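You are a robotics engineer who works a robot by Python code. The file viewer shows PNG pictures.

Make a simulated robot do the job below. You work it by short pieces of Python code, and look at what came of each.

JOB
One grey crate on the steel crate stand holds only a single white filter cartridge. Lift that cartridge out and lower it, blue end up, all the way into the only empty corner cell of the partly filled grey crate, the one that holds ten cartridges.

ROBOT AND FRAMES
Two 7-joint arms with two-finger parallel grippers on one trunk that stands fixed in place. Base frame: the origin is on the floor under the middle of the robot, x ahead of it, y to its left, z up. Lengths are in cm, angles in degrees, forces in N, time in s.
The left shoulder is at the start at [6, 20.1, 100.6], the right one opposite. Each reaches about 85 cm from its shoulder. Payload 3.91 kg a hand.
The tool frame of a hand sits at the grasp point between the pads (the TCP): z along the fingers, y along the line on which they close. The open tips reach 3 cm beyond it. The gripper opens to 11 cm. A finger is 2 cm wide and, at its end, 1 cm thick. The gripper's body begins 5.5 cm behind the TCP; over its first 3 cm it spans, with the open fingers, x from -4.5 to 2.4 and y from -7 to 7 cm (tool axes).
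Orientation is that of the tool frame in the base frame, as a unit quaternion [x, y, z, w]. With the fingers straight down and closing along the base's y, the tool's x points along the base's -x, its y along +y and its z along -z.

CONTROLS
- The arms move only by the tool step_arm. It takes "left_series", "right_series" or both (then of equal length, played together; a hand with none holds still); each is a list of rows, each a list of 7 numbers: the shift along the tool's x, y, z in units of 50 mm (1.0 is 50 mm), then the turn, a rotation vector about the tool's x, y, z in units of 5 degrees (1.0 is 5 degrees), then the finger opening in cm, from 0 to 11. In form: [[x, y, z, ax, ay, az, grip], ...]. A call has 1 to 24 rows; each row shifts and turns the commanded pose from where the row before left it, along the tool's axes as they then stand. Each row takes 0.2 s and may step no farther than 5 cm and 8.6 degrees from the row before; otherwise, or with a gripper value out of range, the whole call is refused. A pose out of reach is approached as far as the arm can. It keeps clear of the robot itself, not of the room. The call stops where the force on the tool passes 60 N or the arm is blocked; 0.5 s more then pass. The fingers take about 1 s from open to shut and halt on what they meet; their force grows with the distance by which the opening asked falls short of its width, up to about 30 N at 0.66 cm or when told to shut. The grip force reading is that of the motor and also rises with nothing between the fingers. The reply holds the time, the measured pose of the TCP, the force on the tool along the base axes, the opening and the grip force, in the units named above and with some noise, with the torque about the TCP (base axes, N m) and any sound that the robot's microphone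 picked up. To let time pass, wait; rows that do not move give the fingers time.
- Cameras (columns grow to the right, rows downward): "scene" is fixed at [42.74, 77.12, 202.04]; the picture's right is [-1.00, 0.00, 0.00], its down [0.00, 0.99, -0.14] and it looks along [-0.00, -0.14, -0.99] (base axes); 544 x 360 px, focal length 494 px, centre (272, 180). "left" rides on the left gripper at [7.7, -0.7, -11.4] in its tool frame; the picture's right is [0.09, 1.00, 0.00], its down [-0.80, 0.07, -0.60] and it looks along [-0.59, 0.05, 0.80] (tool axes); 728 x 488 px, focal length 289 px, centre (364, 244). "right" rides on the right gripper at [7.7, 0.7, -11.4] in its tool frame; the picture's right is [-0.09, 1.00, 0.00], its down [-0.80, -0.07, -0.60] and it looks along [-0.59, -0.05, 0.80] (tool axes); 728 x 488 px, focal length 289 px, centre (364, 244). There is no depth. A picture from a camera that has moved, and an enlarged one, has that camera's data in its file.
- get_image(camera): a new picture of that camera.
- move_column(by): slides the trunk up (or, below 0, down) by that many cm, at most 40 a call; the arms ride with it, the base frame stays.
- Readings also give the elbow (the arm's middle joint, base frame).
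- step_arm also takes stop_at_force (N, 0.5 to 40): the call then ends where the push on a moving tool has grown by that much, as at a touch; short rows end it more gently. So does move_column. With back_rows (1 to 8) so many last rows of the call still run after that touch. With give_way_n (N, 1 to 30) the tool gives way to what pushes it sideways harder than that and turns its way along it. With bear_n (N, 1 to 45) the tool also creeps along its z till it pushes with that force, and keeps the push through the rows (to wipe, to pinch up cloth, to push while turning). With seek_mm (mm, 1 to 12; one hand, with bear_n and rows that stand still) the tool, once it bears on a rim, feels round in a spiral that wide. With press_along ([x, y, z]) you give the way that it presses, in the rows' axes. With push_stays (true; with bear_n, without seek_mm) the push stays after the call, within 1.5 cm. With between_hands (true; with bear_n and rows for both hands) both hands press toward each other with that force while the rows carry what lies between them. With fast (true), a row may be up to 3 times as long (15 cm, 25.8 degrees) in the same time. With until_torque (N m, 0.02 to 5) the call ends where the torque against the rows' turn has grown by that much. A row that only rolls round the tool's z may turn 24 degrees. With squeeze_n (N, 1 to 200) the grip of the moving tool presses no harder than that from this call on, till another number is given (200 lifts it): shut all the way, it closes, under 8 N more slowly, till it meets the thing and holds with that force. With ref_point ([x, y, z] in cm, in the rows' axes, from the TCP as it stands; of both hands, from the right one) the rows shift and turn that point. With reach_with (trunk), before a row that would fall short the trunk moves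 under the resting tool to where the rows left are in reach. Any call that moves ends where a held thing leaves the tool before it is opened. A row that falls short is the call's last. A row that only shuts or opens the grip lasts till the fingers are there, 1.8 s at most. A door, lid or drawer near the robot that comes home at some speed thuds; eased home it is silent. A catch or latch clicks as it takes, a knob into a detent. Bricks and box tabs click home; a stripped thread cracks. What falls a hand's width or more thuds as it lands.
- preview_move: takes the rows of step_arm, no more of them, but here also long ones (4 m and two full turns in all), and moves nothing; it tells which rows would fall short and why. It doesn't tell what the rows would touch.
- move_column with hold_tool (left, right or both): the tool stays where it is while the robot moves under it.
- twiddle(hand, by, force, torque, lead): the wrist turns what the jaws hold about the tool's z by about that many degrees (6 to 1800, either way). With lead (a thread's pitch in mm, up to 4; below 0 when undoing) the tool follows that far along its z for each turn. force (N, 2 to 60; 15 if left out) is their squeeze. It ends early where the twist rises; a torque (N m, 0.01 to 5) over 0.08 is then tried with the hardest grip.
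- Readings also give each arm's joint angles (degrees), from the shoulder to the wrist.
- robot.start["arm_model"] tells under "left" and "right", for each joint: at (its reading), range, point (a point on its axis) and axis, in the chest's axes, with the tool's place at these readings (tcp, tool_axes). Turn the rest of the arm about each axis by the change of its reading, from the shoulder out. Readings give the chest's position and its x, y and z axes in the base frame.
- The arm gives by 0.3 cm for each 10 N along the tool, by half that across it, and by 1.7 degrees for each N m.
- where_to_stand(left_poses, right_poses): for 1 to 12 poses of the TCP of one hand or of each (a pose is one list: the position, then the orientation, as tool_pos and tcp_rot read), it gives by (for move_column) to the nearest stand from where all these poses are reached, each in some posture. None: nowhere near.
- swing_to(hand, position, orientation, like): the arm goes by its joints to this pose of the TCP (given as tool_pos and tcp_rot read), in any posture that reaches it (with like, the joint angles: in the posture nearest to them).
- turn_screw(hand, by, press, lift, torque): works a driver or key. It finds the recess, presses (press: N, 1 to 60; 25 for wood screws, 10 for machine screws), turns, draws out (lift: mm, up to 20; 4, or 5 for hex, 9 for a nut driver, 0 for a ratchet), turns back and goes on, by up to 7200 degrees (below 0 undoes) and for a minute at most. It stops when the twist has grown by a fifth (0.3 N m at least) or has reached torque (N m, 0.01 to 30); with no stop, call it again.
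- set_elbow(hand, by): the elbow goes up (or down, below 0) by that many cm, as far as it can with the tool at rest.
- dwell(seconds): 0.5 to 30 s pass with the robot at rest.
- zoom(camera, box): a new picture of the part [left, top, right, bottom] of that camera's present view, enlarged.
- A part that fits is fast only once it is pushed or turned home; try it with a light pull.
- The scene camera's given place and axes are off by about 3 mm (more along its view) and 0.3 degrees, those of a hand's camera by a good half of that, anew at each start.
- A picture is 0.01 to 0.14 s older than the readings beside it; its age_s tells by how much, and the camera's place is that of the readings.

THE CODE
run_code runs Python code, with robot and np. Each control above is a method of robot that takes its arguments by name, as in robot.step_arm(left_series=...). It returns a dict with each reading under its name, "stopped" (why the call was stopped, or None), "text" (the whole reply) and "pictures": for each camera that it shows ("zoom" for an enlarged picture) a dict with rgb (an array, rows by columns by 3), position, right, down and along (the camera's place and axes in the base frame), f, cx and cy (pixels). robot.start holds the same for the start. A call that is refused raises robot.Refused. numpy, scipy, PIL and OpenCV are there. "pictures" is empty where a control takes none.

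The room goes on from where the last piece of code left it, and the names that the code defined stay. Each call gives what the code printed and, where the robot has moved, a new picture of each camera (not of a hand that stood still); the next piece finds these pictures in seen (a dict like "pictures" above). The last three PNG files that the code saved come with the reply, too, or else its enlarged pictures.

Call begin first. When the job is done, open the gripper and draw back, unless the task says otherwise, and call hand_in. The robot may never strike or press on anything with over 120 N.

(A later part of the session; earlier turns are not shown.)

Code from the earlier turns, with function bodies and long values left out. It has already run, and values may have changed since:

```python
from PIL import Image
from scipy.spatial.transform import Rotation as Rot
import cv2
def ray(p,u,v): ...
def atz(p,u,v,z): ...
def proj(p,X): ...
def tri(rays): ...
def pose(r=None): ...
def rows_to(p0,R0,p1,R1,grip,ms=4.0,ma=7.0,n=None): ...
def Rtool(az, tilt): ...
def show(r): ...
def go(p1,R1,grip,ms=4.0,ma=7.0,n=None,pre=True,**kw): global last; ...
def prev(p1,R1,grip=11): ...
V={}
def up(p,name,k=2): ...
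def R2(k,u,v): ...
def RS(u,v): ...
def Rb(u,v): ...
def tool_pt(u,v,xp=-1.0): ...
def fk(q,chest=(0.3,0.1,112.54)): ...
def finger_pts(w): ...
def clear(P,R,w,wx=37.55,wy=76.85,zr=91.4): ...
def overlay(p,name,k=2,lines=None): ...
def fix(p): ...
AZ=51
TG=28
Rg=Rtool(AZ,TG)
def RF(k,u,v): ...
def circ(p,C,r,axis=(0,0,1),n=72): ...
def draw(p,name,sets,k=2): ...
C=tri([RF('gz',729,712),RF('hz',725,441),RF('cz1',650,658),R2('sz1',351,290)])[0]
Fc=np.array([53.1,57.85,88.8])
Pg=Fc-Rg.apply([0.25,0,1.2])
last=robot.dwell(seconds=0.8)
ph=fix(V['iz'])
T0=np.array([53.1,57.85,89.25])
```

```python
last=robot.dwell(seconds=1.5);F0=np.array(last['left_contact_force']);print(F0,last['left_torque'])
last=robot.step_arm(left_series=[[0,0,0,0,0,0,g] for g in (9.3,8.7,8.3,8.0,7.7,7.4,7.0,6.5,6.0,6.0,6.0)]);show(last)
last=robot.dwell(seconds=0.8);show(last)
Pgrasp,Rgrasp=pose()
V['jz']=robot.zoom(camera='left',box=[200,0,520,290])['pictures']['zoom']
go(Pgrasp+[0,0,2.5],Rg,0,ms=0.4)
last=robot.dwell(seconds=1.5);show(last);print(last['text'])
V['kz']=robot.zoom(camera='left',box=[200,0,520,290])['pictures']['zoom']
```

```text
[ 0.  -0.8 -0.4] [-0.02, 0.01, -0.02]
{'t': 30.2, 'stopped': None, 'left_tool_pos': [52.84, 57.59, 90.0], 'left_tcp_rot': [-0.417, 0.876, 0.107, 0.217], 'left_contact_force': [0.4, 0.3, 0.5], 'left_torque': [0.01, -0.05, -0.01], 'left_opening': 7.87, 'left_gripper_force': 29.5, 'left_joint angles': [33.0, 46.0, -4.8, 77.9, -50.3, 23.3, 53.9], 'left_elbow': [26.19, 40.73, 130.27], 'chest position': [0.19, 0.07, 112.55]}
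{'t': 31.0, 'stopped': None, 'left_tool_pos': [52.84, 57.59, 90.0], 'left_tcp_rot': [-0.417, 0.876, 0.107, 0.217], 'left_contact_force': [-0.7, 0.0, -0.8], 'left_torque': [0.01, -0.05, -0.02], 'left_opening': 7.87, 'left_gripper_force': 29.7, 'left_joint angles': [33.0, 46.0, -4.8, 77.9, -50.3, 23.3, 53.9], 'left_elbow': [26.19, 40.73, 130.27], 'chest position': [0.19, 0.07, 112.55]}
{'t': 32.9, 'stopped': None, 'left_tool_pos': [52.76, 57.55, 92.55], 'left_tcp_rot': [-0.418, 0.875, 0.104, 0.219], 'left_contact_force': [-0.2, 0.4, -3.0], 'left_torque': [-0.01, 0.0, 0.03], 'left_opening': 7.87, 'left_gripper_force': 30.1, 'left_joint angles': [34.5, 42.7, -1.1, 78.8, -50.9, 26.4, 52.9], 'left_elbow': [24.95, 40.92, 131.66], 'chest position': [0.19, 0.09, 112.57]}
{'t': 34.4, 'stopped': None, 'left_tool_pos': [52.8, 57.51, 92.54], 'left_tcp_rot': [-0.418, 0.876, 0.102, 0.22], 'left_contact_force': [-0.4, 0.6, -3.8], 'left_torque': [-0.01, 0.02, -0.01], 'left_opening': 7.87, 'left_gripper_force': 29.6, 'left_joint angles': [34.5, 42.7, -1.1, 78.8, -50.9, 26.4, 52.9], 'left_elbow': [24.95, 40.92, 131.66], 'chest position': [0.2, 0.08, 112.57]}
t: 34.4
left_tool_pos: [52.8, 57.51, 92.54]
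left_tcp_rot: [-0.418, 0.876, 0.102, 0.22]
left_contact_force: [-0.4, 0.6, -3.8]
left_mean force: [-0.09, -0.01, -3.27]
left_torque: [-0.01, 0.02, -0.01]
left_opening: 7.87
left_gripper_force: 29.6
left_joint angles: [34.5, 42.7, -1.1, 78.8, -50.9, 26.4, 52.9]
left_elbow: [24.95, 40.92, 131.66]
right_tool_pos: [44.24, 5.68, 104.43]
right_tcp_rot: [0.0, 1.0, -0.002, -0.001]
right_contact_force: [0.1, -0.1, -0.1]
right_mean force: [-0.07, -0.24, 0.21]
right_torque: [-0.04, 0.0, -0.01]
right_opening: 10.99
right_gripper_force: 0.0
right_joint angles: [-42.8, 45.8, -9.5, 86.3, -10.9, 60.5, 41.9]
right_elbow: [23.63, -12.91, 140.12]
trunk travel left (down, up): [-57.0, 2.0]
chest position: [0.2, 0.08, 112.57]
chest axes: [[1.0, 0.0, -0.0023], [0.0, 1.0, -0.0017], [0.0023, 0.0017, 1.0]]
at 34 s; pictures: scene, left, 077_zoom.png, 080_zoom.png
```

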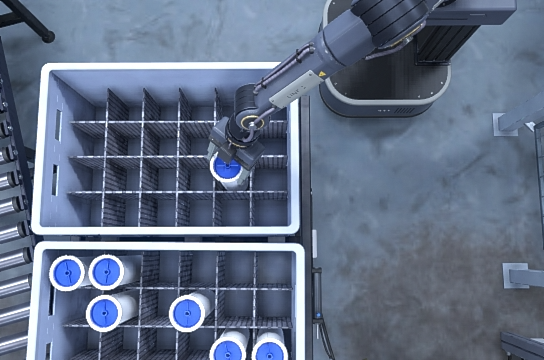

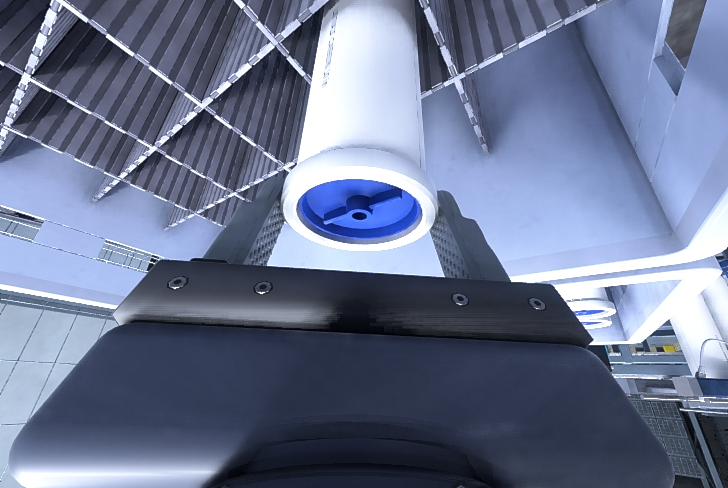

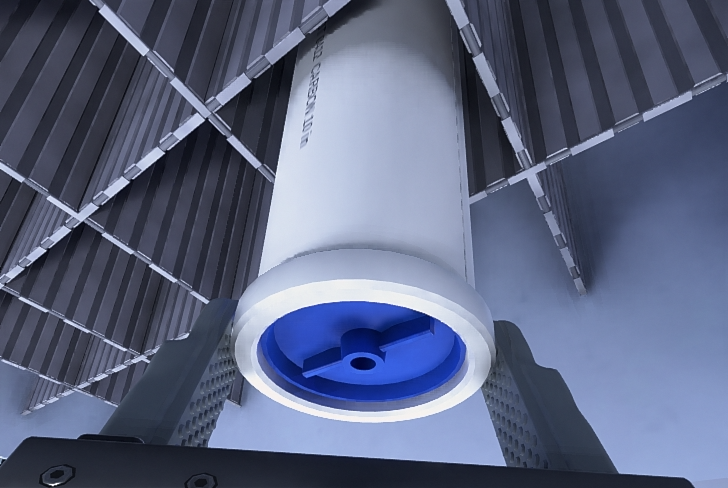

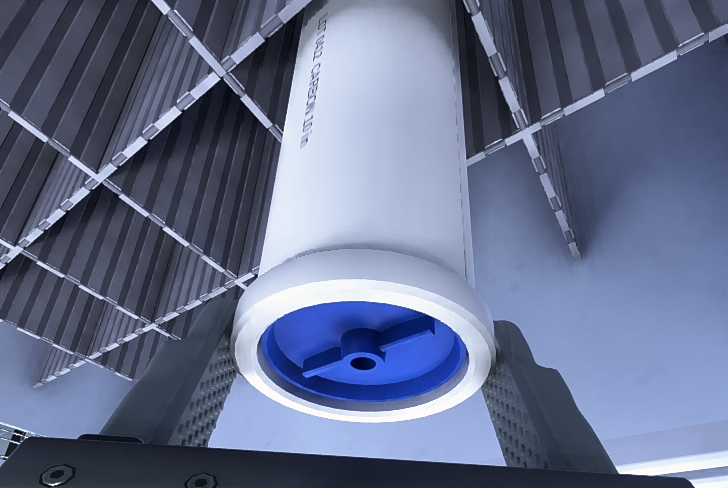

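```python
Tt=Rgrasp.inv().apply(np.array([53.1,57.85,89.3])-Pgrasp); At=Rgrasp.inv().apply([0,0,-1]);print(Tt,At)
last=robot.move_column(by=1.8);show(last)
go([52.8,57.55,108],Rg,0,ms=1.0,stop_at_force=6)
if not last['stopped']:
    go([52.8,57.55,123],Rg,0,ms=1.5)
last=robot.dwell(seconds=1.0);show(last)
V['lz']=robot.zoom(camera='left',box=[200,0,520,290])['pictures']['zoom']
V['ls']=robot.zoom(camera='scene',box=[150,90,310,196])['pictures']['zoom']
V['lr']=robot.get_image(camera='right')['pictures']['right']
```

```text
[ 0.01 -0.04  0.79] [ 0.47 -0.01  0.88]
{'t': 35.3, 'stopped': None, 'left_tool_pos': [52.87, 57.55, 94.27], 'left_tcp_rot': [-0.418, 0.876, 0.102, 0.22], 'left_contact_force': [-0.4, 0.2, -2.9], 'left_torque': [-0.04, 0.01, 0.01], 'left_opening': 7.87, 'left_gripper_force': 30.0, 'left_joint angles': [34.6, 42.4, -1.0, 78.8, -50.7, 26.5, 52.6], 'left_elbow': [24.55, 40.7, 133.14], 'chest position': [0.34, 0.23, 114.24]}
{'t': 41.5, 'stopped': None, 'left_tool_pos': [52.88, 57.6, 108.06], 'left_tcp_rot': [-0.418, 0.876, 0.102, 0.22], 'left_contact_force': [0.7, 0.3, -4.4], 'left_torque': [0.01, -0.01, 0.02], 'left_opening': 7.87, 'left_gripper_force': 29.6, 'left_joint angles': [34.1, 29.7, 5.7, 74.8, -41.3, 43.3, 40.2], 'left_elbow': [19.86, 39.07, 138.58], 'chest position': [0.32, 0.22, 114.24]}
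{'t': 44.0, 'stopped': None, 'left_tool_pos': [52.83, 57.42, 122.96], 'left_tcp_rot': [-0.417, 0.876, 0.106, 0.219], 'left_contact_force': [0.1, -1.4, -3.3], 'left_torque': [0.01, 0.01, -0.01], 'left_opening': 7.87, 'left_gripper_force': 29.9, 'left_joint angles': [31.1, 24.1, 11.2, 57.9, -37.5, 66.0, 30.9], 'left_elbow': [17.86, 37.37, 141.05], 'chest position': [0.19, 0.06, 114.25]}
{'t': 45.0, 'stopped': None, 'left_tool_pos': [52.82, 57.43, 122.92], 'left_tcp_rot': [-0.418, 0.875, 0.107, 0.219], 'left_contact_force': [-0.1, -0.4, -3.5], 'left_torque': [-0.03, 0.0, -0.02], 'left_opening': 7.87, 'left_gripper_force': 30.1, 'left_joint angles': [31.1, 24.1, 11.2, 58.0, -37.5, 66.0, 31.0], 'left_elbow': [17.86, 37.37, 141.05], 'chest position': [0.19, 0.06, 114.25]}
at 45 s; pictures: scene, right, left, 086_zoom.png, 087_zoom.png
```

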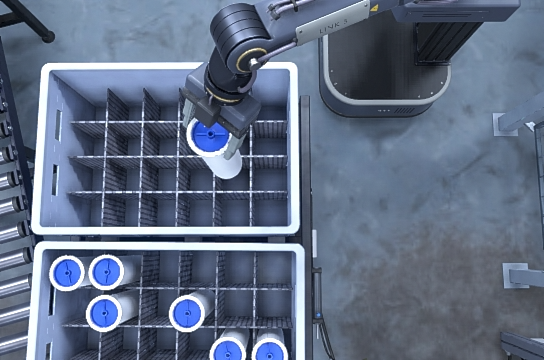

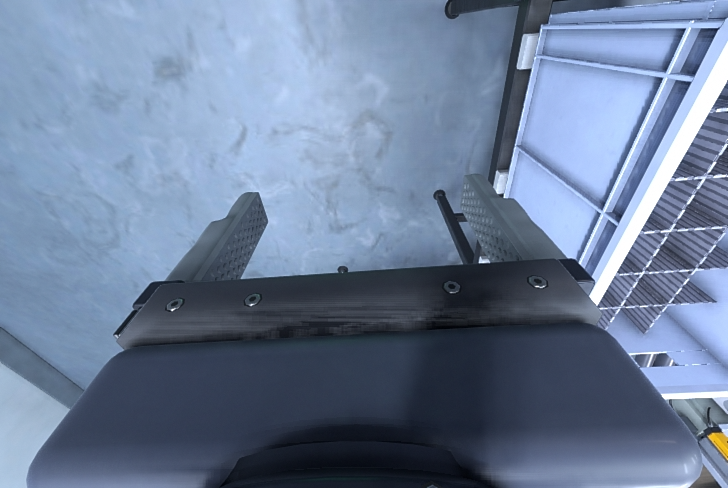

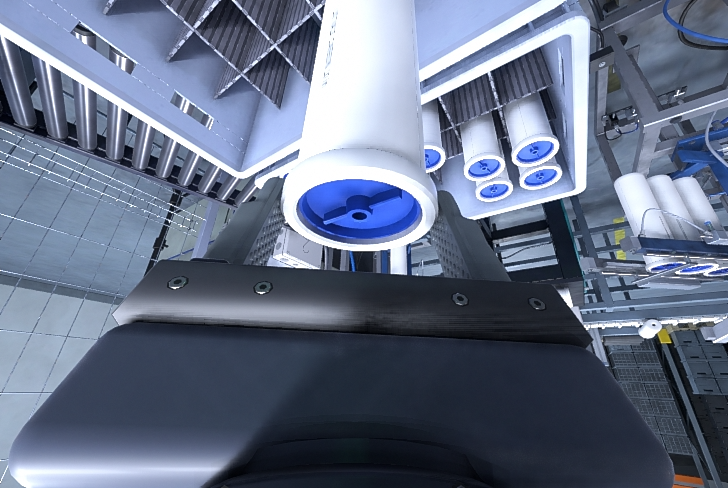

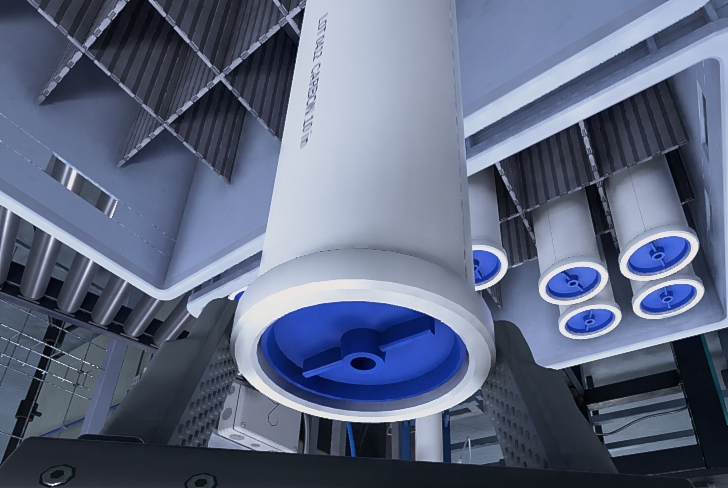

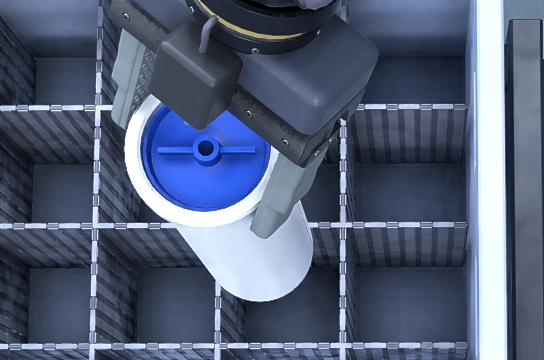

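```python
def cart(r=None):
    p,R=pose(r); T=p+R.apply(Tt); a=R.apply(At); return T,a
T,a=cart();print(T,a)
ps=V['ls']
draw(ps,'a.png',[(circ(ps,T,3.9,a),(255,0,0)),(circ(ps,T+a*27.4,3.4,a),(0,200,0))],k=3)
LC=27.4
def fromB(B,t,az=AZ):
    R=Rtool(az,t); T=np.array(B)-R.apply(At)*LC; return T-R.apply(Tt),R,T
SH=np.array([6.15,20.15,114.3])
for B,t in [((44,66,94.7),29),((42.8,75,94.2),31),((42.8,81.6,93.7),32.5),((42.6,81.5,88),31),((42.4,81.3,82),29),((42.4,81.3,77),27.5),((42.5,81.3,70),26),((42.8,81.3,65),25),((42.8,81.3,62),25),((42.7,81.2,62),24.5)]:
    P,R,T=fromB(B,t); a=R.apply(At)
    at=lambda z:(T+a*(z-T[2])/a[2])[:2]
    print(B,t,'P',P,'wrist',round(np.linalg.norm(P-R.apply([0,0,20.5])-SH),2),'rim',at(91.5),'div',at(79.5),'fing',clear(P,R,7.9,37.85,77.05,91.5),clear(P,R,8.3,37.85,77.05,91.5))
```

```text
[ 53.08  57.69 122.22] [ 0.  0. -1.]
(44, 66, 94.7) 29 P [ 43.29  65.47 122.79] wrist 55.37 rim [44.05 66.03] div [44.24 66.14] fing None None
(42.8, 75, 94.2) 31 P [ 41.47  73.71 122.24] wrist 59.42 rim [42.9 75.1] div [43.36 75.54] fing None None
(42.8, 81.6, 93.7) 32.5 P [ 41.01  79.74 121.68] wrist 63.19 rim [42.92 81.73] div [43.57 82.41] fing None None
(42.6, 81.5, 88) 31 P [ 41.27  80.21 116.04] wrist 62.24 rim [42.47 81.37] div [42.92 81.81] fing None None
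(42.4, 81.3, 82) 29 P [ 41.69  80.77 110.09] wrist 62.0 rim [42.25 81.21] div [42.44 81.32] fing None None
(42.4, 81.3, 77) 27.5 P [ 42.15  81.35 105.1 ] wrist 62.31 rim [42.41 81.46] div [42.4  81.33] fing None None
(42.5, 81.3, 70) 26 P [42.72 81.92 98.09] wrist 62.94 rim [42.86 81.97] div [42.66 81.6 ] fing None None
(42.8, 81.3, 65) 25 P [43.33 82.3  93.08] wrist 63.91 rim [43.54 82.49] div [43.21 81.95] fing [1.36 1.83] [1.21 1.7 ]
(42.8, 81.3, 62) 25 P [43.33 82.3  90.08] wrist 64.1 rim [43.63 82.62] div [43.29 82.09] fing [0.18 0.49] [0.02 0.36]
(42.7, 81.2, 62) 24.5 P [43.38 82.39 90.07] wrist 64.36 rim [43.69 82.72] div [43.29 82.1 ] fing [0.24 0.59] [0.08 0.46]
at 45 s; pictures: a.png
```

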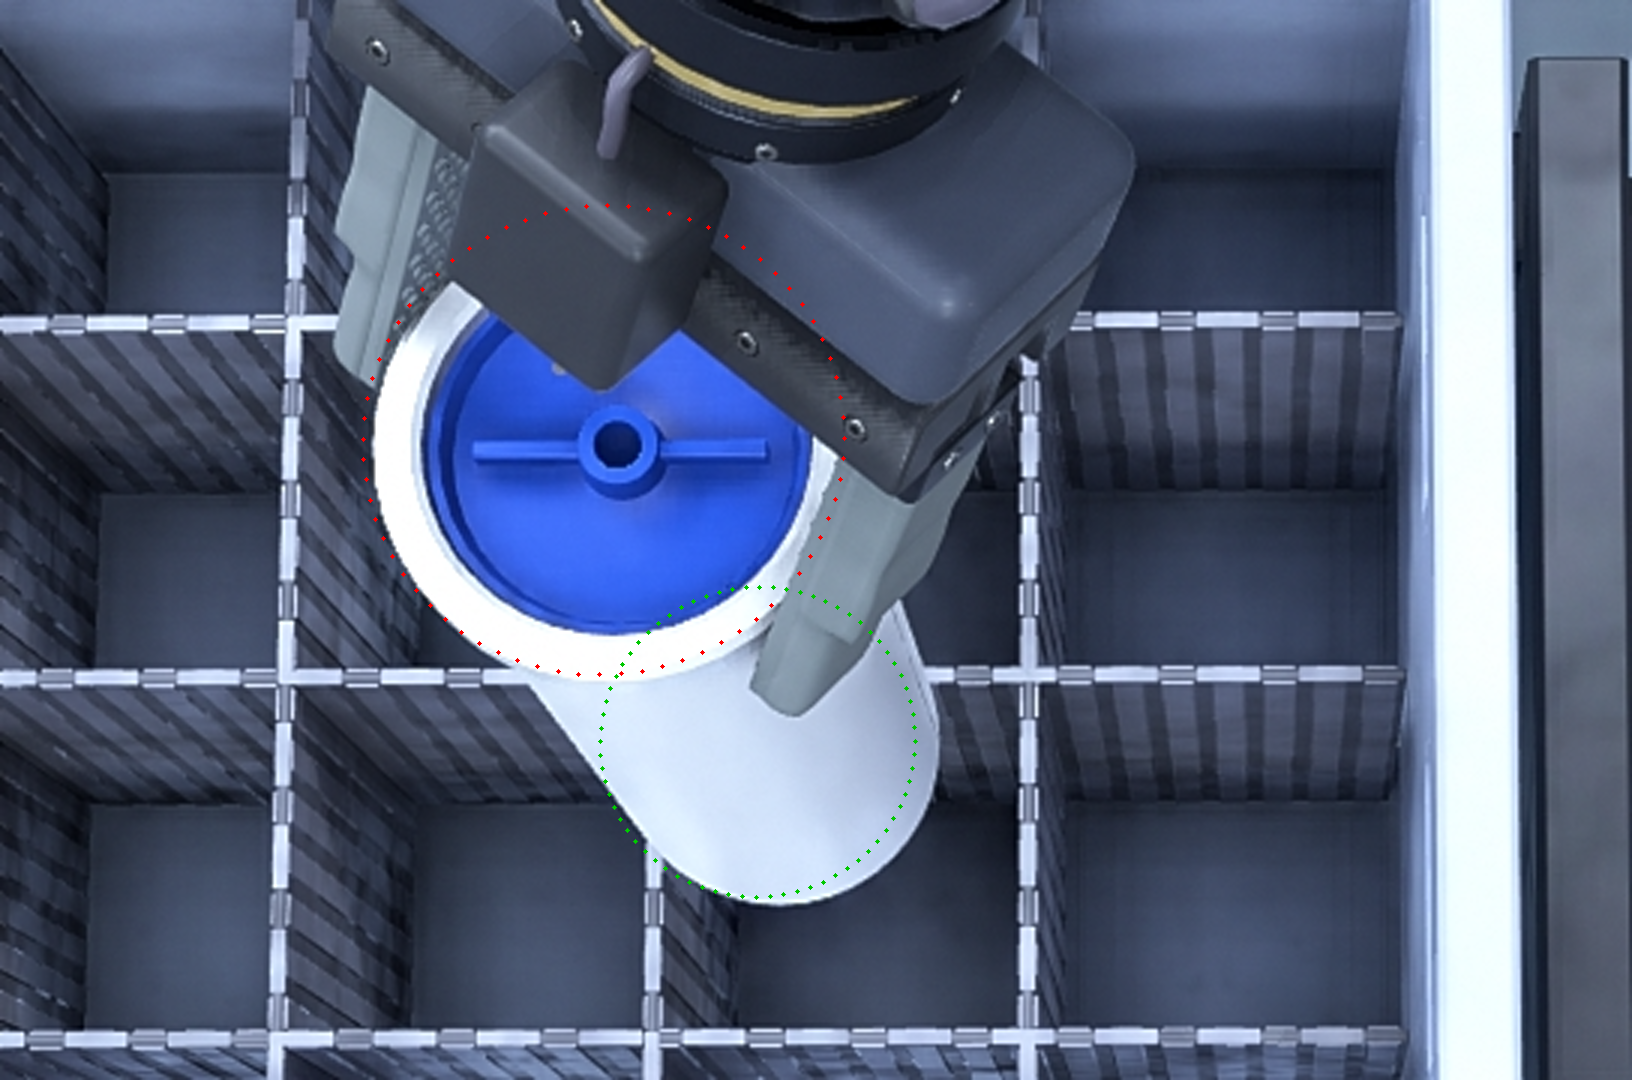

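```python
def fromB2(B,az,lx,ly):
    # lx, ly: lean of the top toward +x, +y in degrees
    R0=Rtool(az,TG); a0=R0.apply(At)
    a=-np.array([np.tan(np.radians(lx)),np.tan(np.radians(ly)),1.0]);a/=np.linalg.norm(a)
    c=np.cross(a0,a);Rl=Rot.from_rotvec(c/max(np.linalg.norm(c),1e-9)*np.arcsin(np.linalg.norm(c)))
    R=Rl*R0;T=np.array(B)-a*LC
    return T-R.apply(Tt),R,T
def rep(B,az,lx,ly):
    P,R,T=fromB2(B,az,lx,ly);a=R.apply(At);at=lambda z:(T+a*(z-T[2])/a[2])[:2]
    print(B,az,lx,ly,'P',P,'wrist',round(np.linalg.norm(P-R.apply([0,0,20.5])-SH),2),'rim',at(91.5),'div',at(79.5),'fing',clear(P,R,7.9,37.85,77.05,91.5),clear(P,R,8.3,37.85,77.05,91.5))
for az in (47,49,51):
    rep((42.5,81.5,62),az,2.7,1.8)
    rep((42.35,81.4,62),az,3.2,2.0)
def goB(B,az,lx,ly,ms=1.5,ma=1.0,grip=0,**kw):
    P,R,T=fromB2(B,az,lx,ly); return go(P,R,grip,ms=ms,ma=ma,**kw)
rep((42.7,81.5,94.2),49,-2.6,-3.6)
goB((44,66,95),49,-0.5,-0.7,ms=1.2)
goB((42.7,81.5,94.2),49,-2.6,-3.6,ms=1.0,stop_at_force=4)
last=robot.dwell(seconds=1.0);show(last)
V['mz']=robot.zoom(camera='left',box=[200,0,520,290])['pictures']['zoom']
V['ms']=robot.zoom(camera='scene',box=[200,205,340,298])['pictures']['zoom']
T,a=cart();print(T,a,T+a*LC)
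OFF=np.array([-0.35,0.1,0])
ps=V['ms']
draw(ps,'a.png',[(circ(ps,T+OFF,3.9,a),(255,0,0)),(circ(ps,T+OFF+a*27.4,3.4,a),(0,200,0))],k=2)
up(V['mz'],'b.png',1)
```

```text
(42.5, 81.5, 62) 47 2.7 1.8 P [43.55 82.14 90.08] wrist 64.16 rim [43.89 82.43] div [43.33 82.05] fing [0.6  0.08] [ 0.46 -0.06]
(42.35, 81.4, 62) 47 3.2 2.0 P [43.64 82.14 90.06] wrist 64.33 rim [44.   82.43] div [43.33 82.01] fing [0.74 0.08] [ 0.59 -0.06]
(42.5, 81.5, 62) 49 2.7 1.8 P [43.55 82.13 90.08] wrist 64.09 rim [43.89 82.43] div [43.33 82.05] fing [0.53 0.16] [0.38 0.03]
(42.35, 81.4, 62) 49 3.2 2.0 P [43.65 82.13 90.06] wrist 64.27 rim [44.   82.43] div [43.33 82.01] fing [0.67 0.17] [0.52 0.04]
(42.5, 81.5, 62) 51 2.7 1.8 P [43.56 82.12 90.08] wrist 64.03 rim [43.89 82.43] div [43.33 82.05] fing [0.49 0.26] [0.34 0.13]
(42.35, 81.4, 62) 51 3.2 2.0 P [43.66 82.12 90.06] wrist 64.21 rim [44.   82.43] div [43.33 82.01] fing [0.6  0.26] [0.45 0.1 ]
(42.7, 81.5, 94.2) 49 -2.6 -3.6 P [ 41.16  79.49 122.19] wrist 63.3 rim [42.82 81.67] div [43.37 82.42] fing None None
{'t': 47.6, 'stopped': None, 'left_tool_pos': [43.51, 65.52, 123.28], 'left_tcp_rot': [-0.399, 0.883, 0.109, 0.222], 'left_contact_force': [0.7, -0.2, -3.3], 'left_torque': [-0.02, 0.01, 0.0], 'left_opening': 7.87, 'left_gripper_force': 30.0, 'left_joint angles': [47.3, 17.0, 10.8, 62.2, -25.4, 60.4, 11.5], 'left_elbow': [12.76, 37.82, 142.21], 'chest position': [0.15, 0.08, 114.25]}
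{'t': 53.9, 'stopped': None, 'left_tool_pos': [40.99, 79.37, 121.98], 'left_tcp_rot': [-0.399, 0.874, 0.121, 0.25], 'left_contact_force': [0.7, 0.2, -2.3], 'left_torque': [-0.07, 0.02, 0.0], 'left_opening': 7.87, 'left_gripper_force': 29.7, 'left_joint angles': [57.9, 35.9, 11.4, 28.4, -16.6, 67.5, -7.2], 'left_elbow': [16.51, 45.25, 133.96], 'chest position': [0.27, 0.18, 114.28]}
{'t': 54.9, 'stopped': None, 'left_tool_pos': [40.99, 79.38, 121.98], 'left_tcp_rot': [-0.399, 0.874, 0.121, 0.25], 'left_contact_force': [0.0, 0.3, -4.4], 'left_torque': [-0.05, 0.04, 0.01], 'left_opening': 7.87, 'left_gripper_force': 29.8, 'left_joint angles': [57.9, 35.9, 11.4, 28.4, -16.6, 67.5, -7.1], 'left_elbow': [16.51, 45.25, 133.96], 'chest position': [0.27, 0.18, 114.28]}
[ 41.29  79.67 121.31] [ 0.04  0.06 -1.  ] [42.5  81.31 93.98]
at 55 s; pictures: scene, left, a.png, b.png
```

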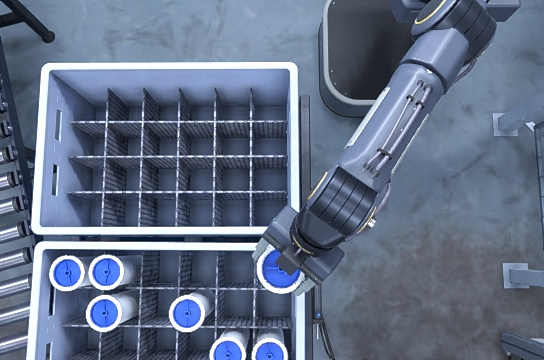

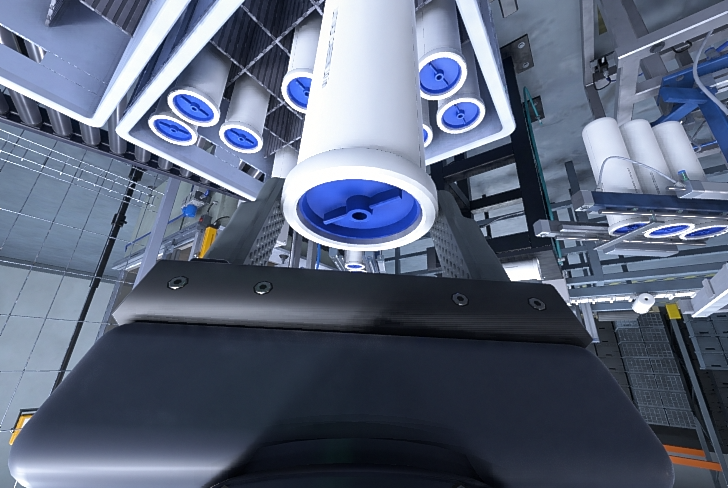

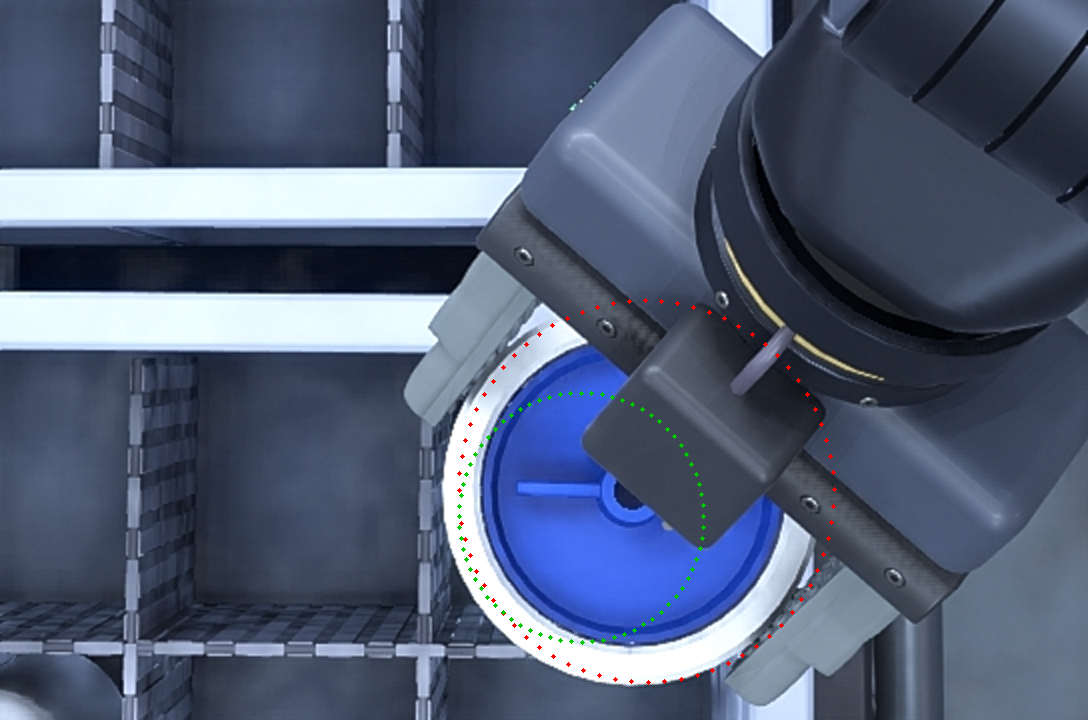

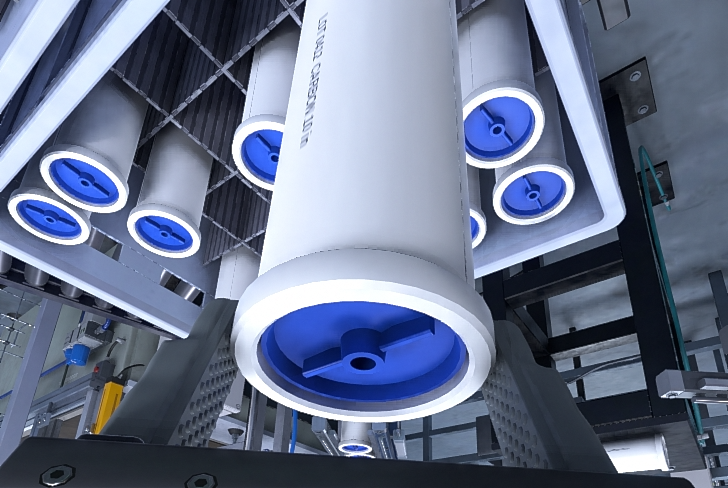

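```python
for B,lx,ly in [((42.7,81.6,88),-1.7,-2.2),((42.4,81.4,82),-0.5,-0.6),((42.3,81.35,76),0,0)]:
    goB(B,51,lx,ly,ms=0.4,stop_at_force=3)
    if last['stopped']: break
last=robot.dwell(seconds=1.0);show(last);print(last['left_mean force'])
def look(tag):
    V[tag+'z']=robot.zoom(camera='left',box=[170,0,570,290])['pictures']['zoom']
    V[tag+'s']=robot.zoom(camera='scene',box=[215,220,335,300])['pictures']['zoom']
    T,a=cart();print('top',T,'axis',a,'foot',T+a*LC)
    ps=V[tag+'s']
    draw(ps,'a.png',[(circ(ps,T,3.9,a),(255,0,0))],k=2)
    up(V[tag+'z'],'b.png',2)
look('n')
```

```text
{'t': 59.3, 'stopped': None, 'left_tool_pos': [41.75, 80.33, 116.13], 'left_tcp_rot': [-0.412, 0.871, 0.117, 0.239], 'left_contact_force': [-0.2, 0.1, -3.4], 'left_torque': [-0.05, 0.0, 0.02], 'left_opening': 7.87, 'left_gripper_force': 29.5, 'left_joint angles': [58.6, 39.0, 10.2, 32.6, -16.6, 61.4, -5.0], 'left_elbow': [17.1, 46.38, 132.91], 'chest position': [0.28, 0.18, 114.28]}
{'t': 63.0, 'stopped': None, 'left_tool_pos': [41.9, 80.75, 110.21], 'left_tcp_rot': [-0.417, 0.874, 0.107, 0.226], 'left_contact_force': [-0.2, -0.2, -3.5], 'left_torque': [-0.05, 0.02, -0.01], 'left_opening': 7.87, 'left_gripper_force': 30.2, 'left_joint angles': [59.8, 42.9, 9.6, 35.5, -16.0, 56.6, -4.7], 'left_elbow': [17.78, 47.2, 130.82], 'chest position': [0.28, 0.19, 114.28]}
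{'t': 66.5, 'stopped': None, 'left_tool_pos': [42.04, 81.23, 103.92], 'left_tcp_rot': [-0.415, 0.877, 0.11, 0.215], 'left_contact_force': [0.4, -0.5, -3.4], 'left_torque': [-0.04, 0.0, -0.01], 'left_opening': 7.87, 'left_gripper_force': 29.8, 'left_joint angles': [61.5, 47.4, 11.6, 37.9, -19.5, 50.8, -3.4], 'left_elbow': [17.88, 48.45, 128.5], 'chest position': [0.28, 0.2, 114.32]}
{'t': 67.5, 'stopped': None, 'left_tool_pos': [42.04, 81.21, 103.95], 'left_tcp_rot': [-0.416, 0.877, 0.109, 0.215], 'left_contact_force': [-0.8, 0.0, -2.6], 'left_torque': [-0.04, 0.0, 0.02], 'left_opening': 7.87, 'left_gripper_force': 30.0, 'left_joint angles': [61.5, 47.4, 11.6, 37.9, -19.5, 50.8, -3.4], 'left_elbow': [17.88, 48.45, 128.5], 'chest position': [0.28, 0.19, 114.32]}
[0.11, -0.12, -3.25]
top [ 42.3   81.47 103.25] axis [-0.01  0.   -1.  ] foot [42.14 81.53 75.85]
at 68 s; pictures: scene, left, a.png, b.png
```

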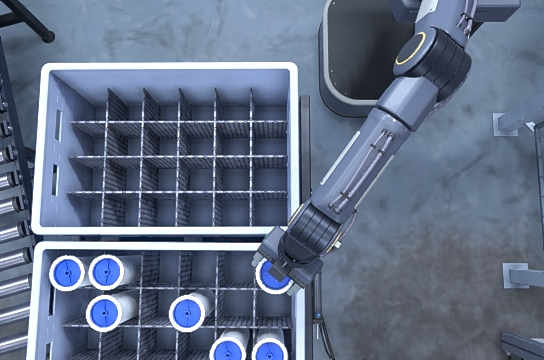

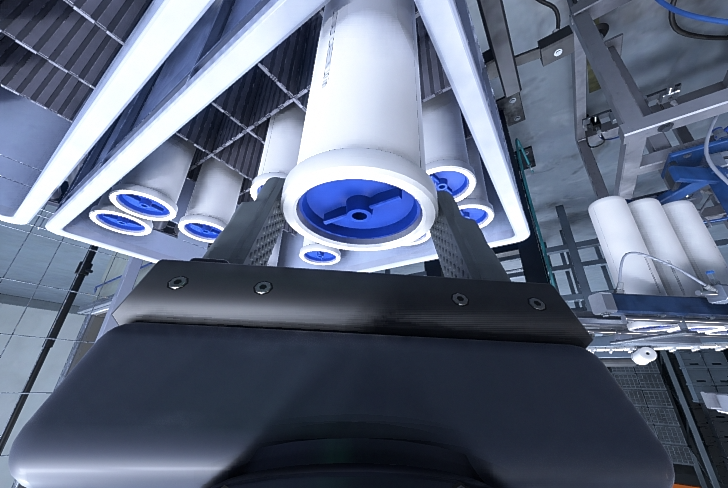

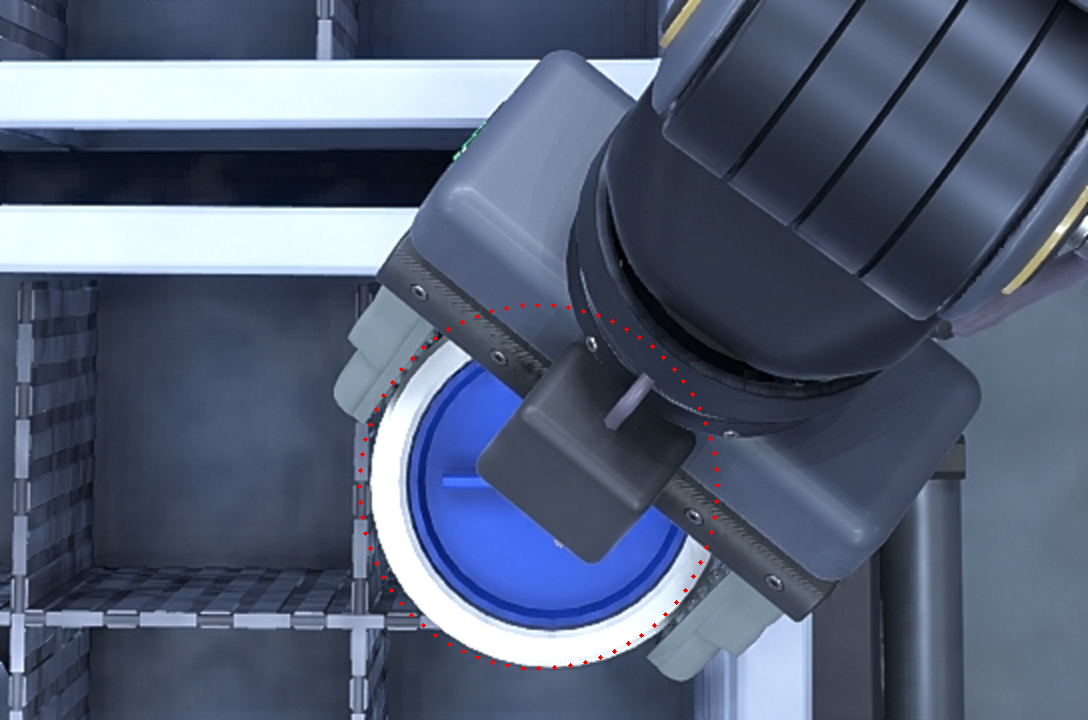

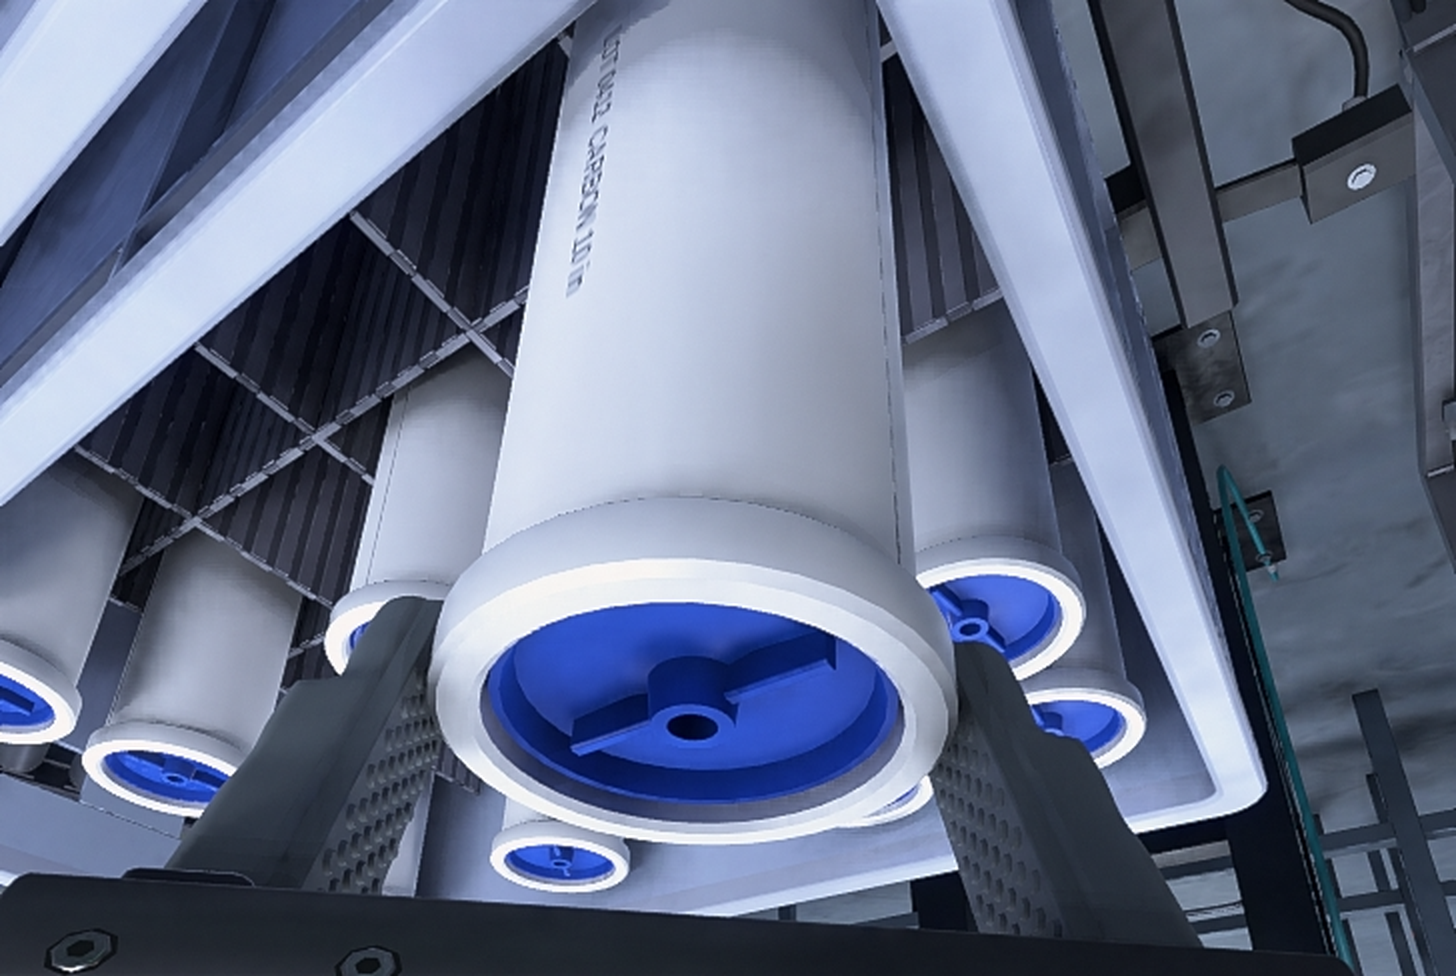

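```python
rep((42.45,81.45,62),52,2.7,2.1)
for B,lx,ly in [((42.4,81.4,70),1.5,1.2),((42.45,81.45,64.5),2.6,2.0)]:
    goB(B,52,lx,ly,ms=0.3,stop_at_force=3)
    if last['stopped']: break
last=robot.dwell(seconds=1.0);show(last);print(last['left_mean force'])
look('o')
p,R=pose();print(clear(p-[0,0,2.5],R,7.9,37.85,77.05,91.5))
```

```text
(42.45, 81.45, 62) 52 2.7 2.1 P [43.52 82.21 90.07] wrist 64.15 rim [43.84 82.53] div [43.28 82.09] fing [0.39 0.41] [0.23 0.29]
{'t': 71.8, 'stopped': None, 'left_tool_pos': [42.93, 81.64, 98.12], 'left_tcp_rot': [-0.425, 0.876, 0.109, 0.198], 'left_contact_force': [-0.7, 0.0, -2.8], 'left_torque': [0.0, -0.03, -0.02], 'left_opening': 7.87, 'left_gripper_force': 29.8, 'left_joint angles': [60.6, 55.1, 9.9, 32.5, -19.9, 50.0, -2.4], 'left_elbow': [19.55, 49.2, 124.21], 'chest position': [0.29, 0.2, 114.32]}
{'t': 76.0, 'stopped': None, 'left_tool_pos': [43.4, 82.28, 92.6], 'left_tcp_rot': [-0.426, 0.879, 0.1, 0.189], 'left_contact_force': [0.6, -0.3, -3.1], 'left_torque': [0.0, -0.03, -0.01], 'left_opening': 7.87, 'left_gripper_force': 29.9, 'left_joint angles': [60.6, 64.2, 9.9, 23.4, -19.3, 51.1, -4.2], 'left_elbow': [20.9, 50.03, 119.18], 'chest position': [0.29, 0.2, 114.32]}
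{'t': 77.0, 'stopped': None, 'left_tool_pos': [43.4, 82.27, 92.61], 'left_tcp_rot': [-0.426, 0.879, 0.101, 0.189], 'left_contact_force': [-0.9, -0.2, -3.4], 'left_torque': [0.0, -0.02, -0.01], 'left_opening': 7.87, 'left_gripper_force': 29.9, 'left_joint angles': [60.6, 64.2, 9.9, 23.4, -19.3, 51.1, -4.2], 'left_elbow': [20.9, 50.03, 119.18], 'chest position': [0.29, 0.2, 114.32]}
[-0.17, 0.05, -3.16]
top [43.63 82.51 91.89] axis [-0.04 -0.04 -1.  ] foot [42.44 81.44 64.54]
[0.29 0.5 ]
at 77 s; pictures: scene, left, a.png, b.png
```

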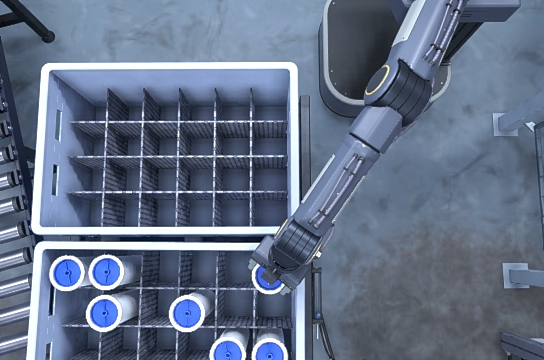

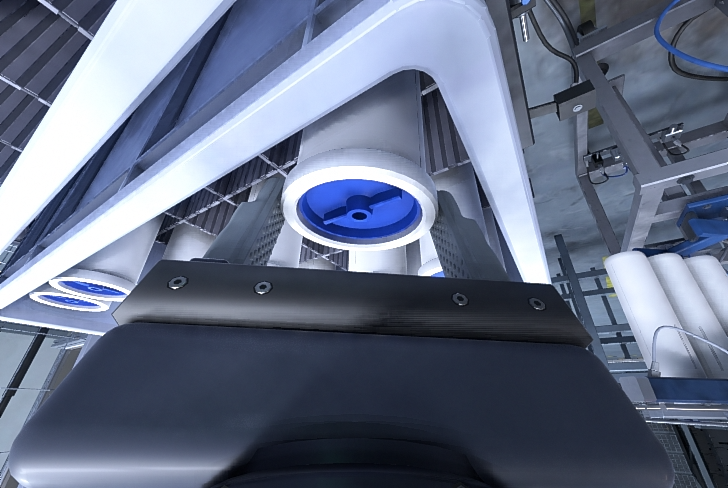

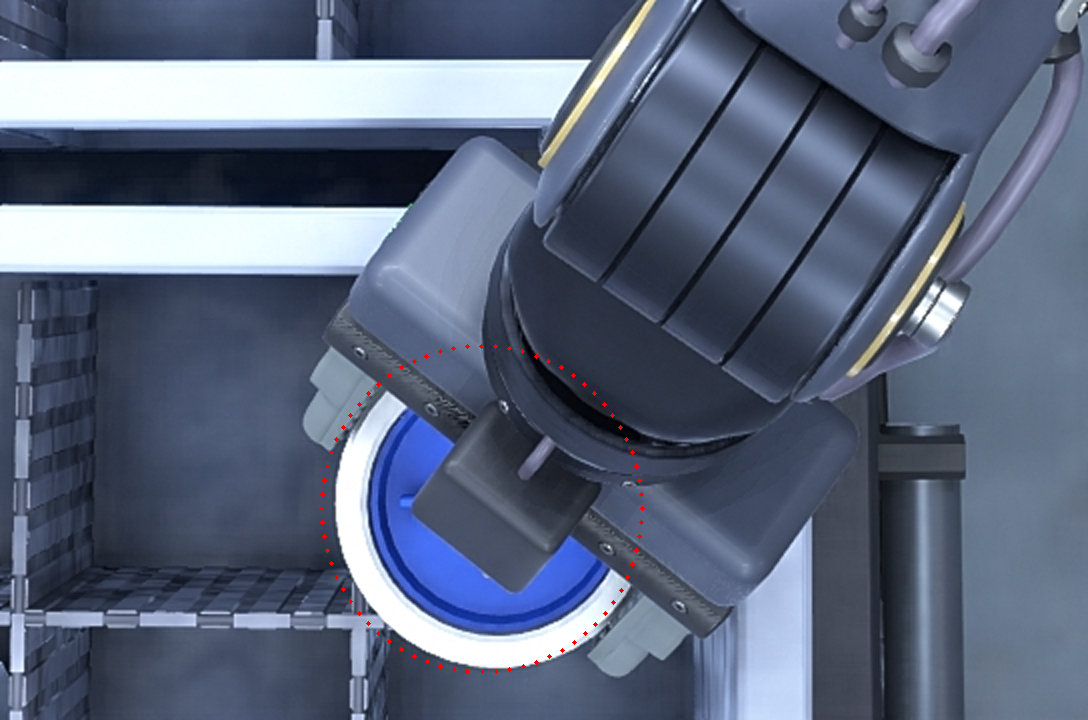

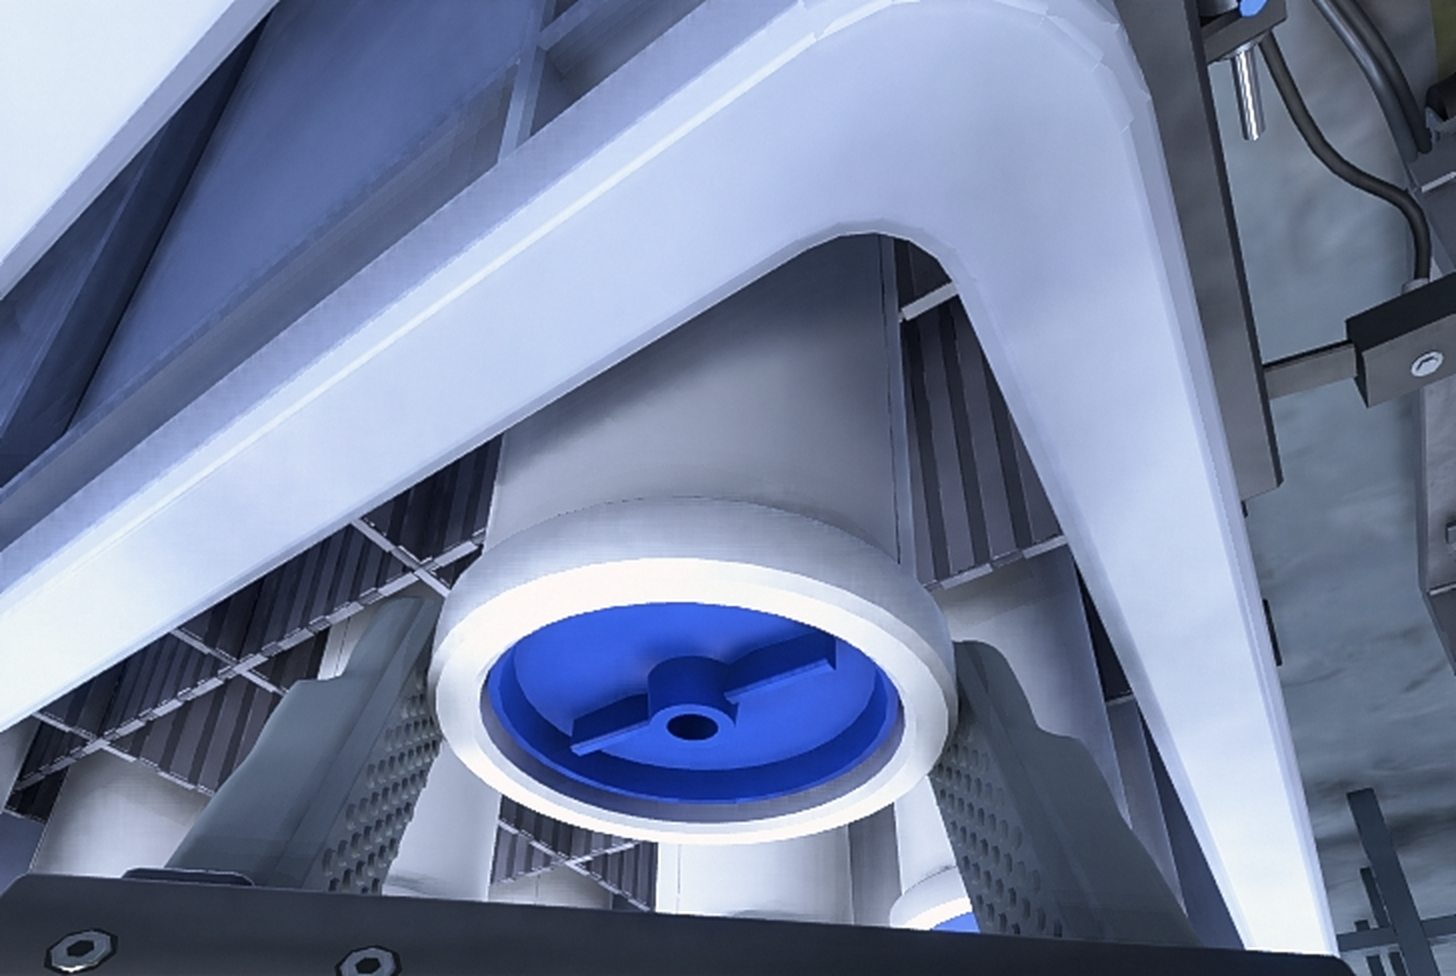

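```python
Pf,Rf,_=fromB2((42.5,81.45,62),52,2.7,2.05)
go([Pf[0],Pf[1],90.8],Rf,0,ms=0.15,stop_at_force=2.5)
last=robot.dwell(seconds=0.8);show(last);print(last['left_mean force'])
if last['left_mean force'][2]<-2.5:
    p,R=pose()
    go([p[0],p[1],89.6],R,0,ms=0.05,stop_at_force=2.5);print(last['text'])
    last=robot.dwell(seconds=1.0);show(last);print(last['left_mean force'])
look('p')
```

```text
{'t': 80.1, 'stopped': None, 'left_tool_pos': [43.48, 82.1, 90.8], 'left_tcp_rot': [-0.426, 0.879, 0.101, 0.189], 'left_contact_force': [0.3, -0.8, -3.3], 'left_torque': [0.01, -0.04, 0.0], 'left_opening': 7.87, 'left_gripper_force': 30.2, 'left_joint angles': [60.6, 66.1, 9.6, 22.9, -19.3, 49.7, -4.1], 'left_elbow': [20.87, 50.21, 118.15], 'chest position': [0.29, 0.19, 114.32]}
{'t': 80.9, 'stopped': None, 'left_tool_pos': [43.51, 82.08, 90.78], 'left_tcp_rot': [-0.426, 0.879, 0.101, 0.189], 'left_contact_force': [0.1, 0.2, -4.3], 'left_torque': [-0.03, 0.0, 0.0], 'left_opening': 7.87, 'left_gripper_force': 29.7, 'left_joint angles': [60.5, 66.1, 9.7, 22.9, -19.3, 49.7, -4.1], 'left_elbow': [20.87, 50.21, 118.15], 'chest position': [0.29, 0.2, 114.32]}
[0.25, 0.38, -3.48]
{'t': 85.4, 'stopped': "stopped in row 20 (left hand): the force on the tool changed by as much as was asked; the commanded pose now lies on the row's line, as far along as the tool got", 'left_tool_pos': [43.53, 82.12, 89.97], 'left_tcp_rot': [-0.426, 0.879, 0.102, 0.189], 'left_contact_force': [0.6, 0.8, -1.5], 'left_torque': [0.08, 0.01, 0.02], 'left_opening': 7.87, 'left_gripper_force': 29.7, 'left_joint angles': [60.5, 67.0, 9.5, 22.4, -19.3, 49.2, -4.0], 'left_elbow': [21.07, 49.87, 117.43], 'chest position': [0.28, 0.18, 114.32]}
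t: 85.4
left_tool_pos: [43.53, 82.12, 89.97]
left_tcp_rot: [-0.426, 0.879, 0.102, 0.189]
left_contact_force: [0.6, 0.8, -1.5]
left_torque: [0.08, 0.01, 0.02]
left_opening: 7.87
left_gripper_force: 29.7
left_joint angles: [60.5, 67.0, 9.5, 22.4, -19.3, 49.2, -4.0]
left_elbow: [21.07, 49.87, 117.43]
right_tool_pos: [44.27, 5.57, 106.08]
right_tcp_rot: [0.0, 1.0, -0.002, -0.001]
right_contact_force: [0.8, 0.1, -0.9]
right_torque: [0.03, -0.02, 0.03]
right_opening: 10.99
right_gripper_force: 0.0
right_joint angles: [-42.7, 45.8, -9.5, 86.3, -10.9, 60.5, 41.8]
right_elbow: [23.74, -12.57, 142.13]
left joints allow a turn about the tool's z of: [170.0, -180.0]
trunk travel left (down, up): [-58.8, 0.2]
chest position: [0.28, 0.18, 114.32]
chest axes: [[1.0, 0.0, -0.0019], [0.0, 1.0, -0.0022], [0.0019, 0.0022, 1.0]]
stopped in row 20 (left hand): the force on the tool changed by as much as was asked; the commanded pose now lies on the row's line, as far along as the tool got
{'t': 86.4, 'stopped': None, 'left_tool_pos': [43.53, 82.12, 89.97], 'left_tcp_rot': [-0.426, 0.879, 0.102, 0.189], 'left_contact_force': [0.1, -0.5, -0.9], 'left_torque': [0.07, 0.05, -0.01], 'left_opening': 7.87, 'left_gripper_force': 29.9, 'left_joint angles': [60.5, 67.0, 9.5, 22.4, -19.3, 49.2, -4.0], 'left_elbow': [21.07, 49.87, 117.43], 'chest position': [0.28, 0.18, 114.32]}
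[-0.28, 0.14, -1.51]
top [43.75 82.36 89.25] axis [-0.04 -0.04 -1.  ] foot [42.55 81.34 61.9 ]
at 86 s; pictures: scene, left, a.png, b.png
```

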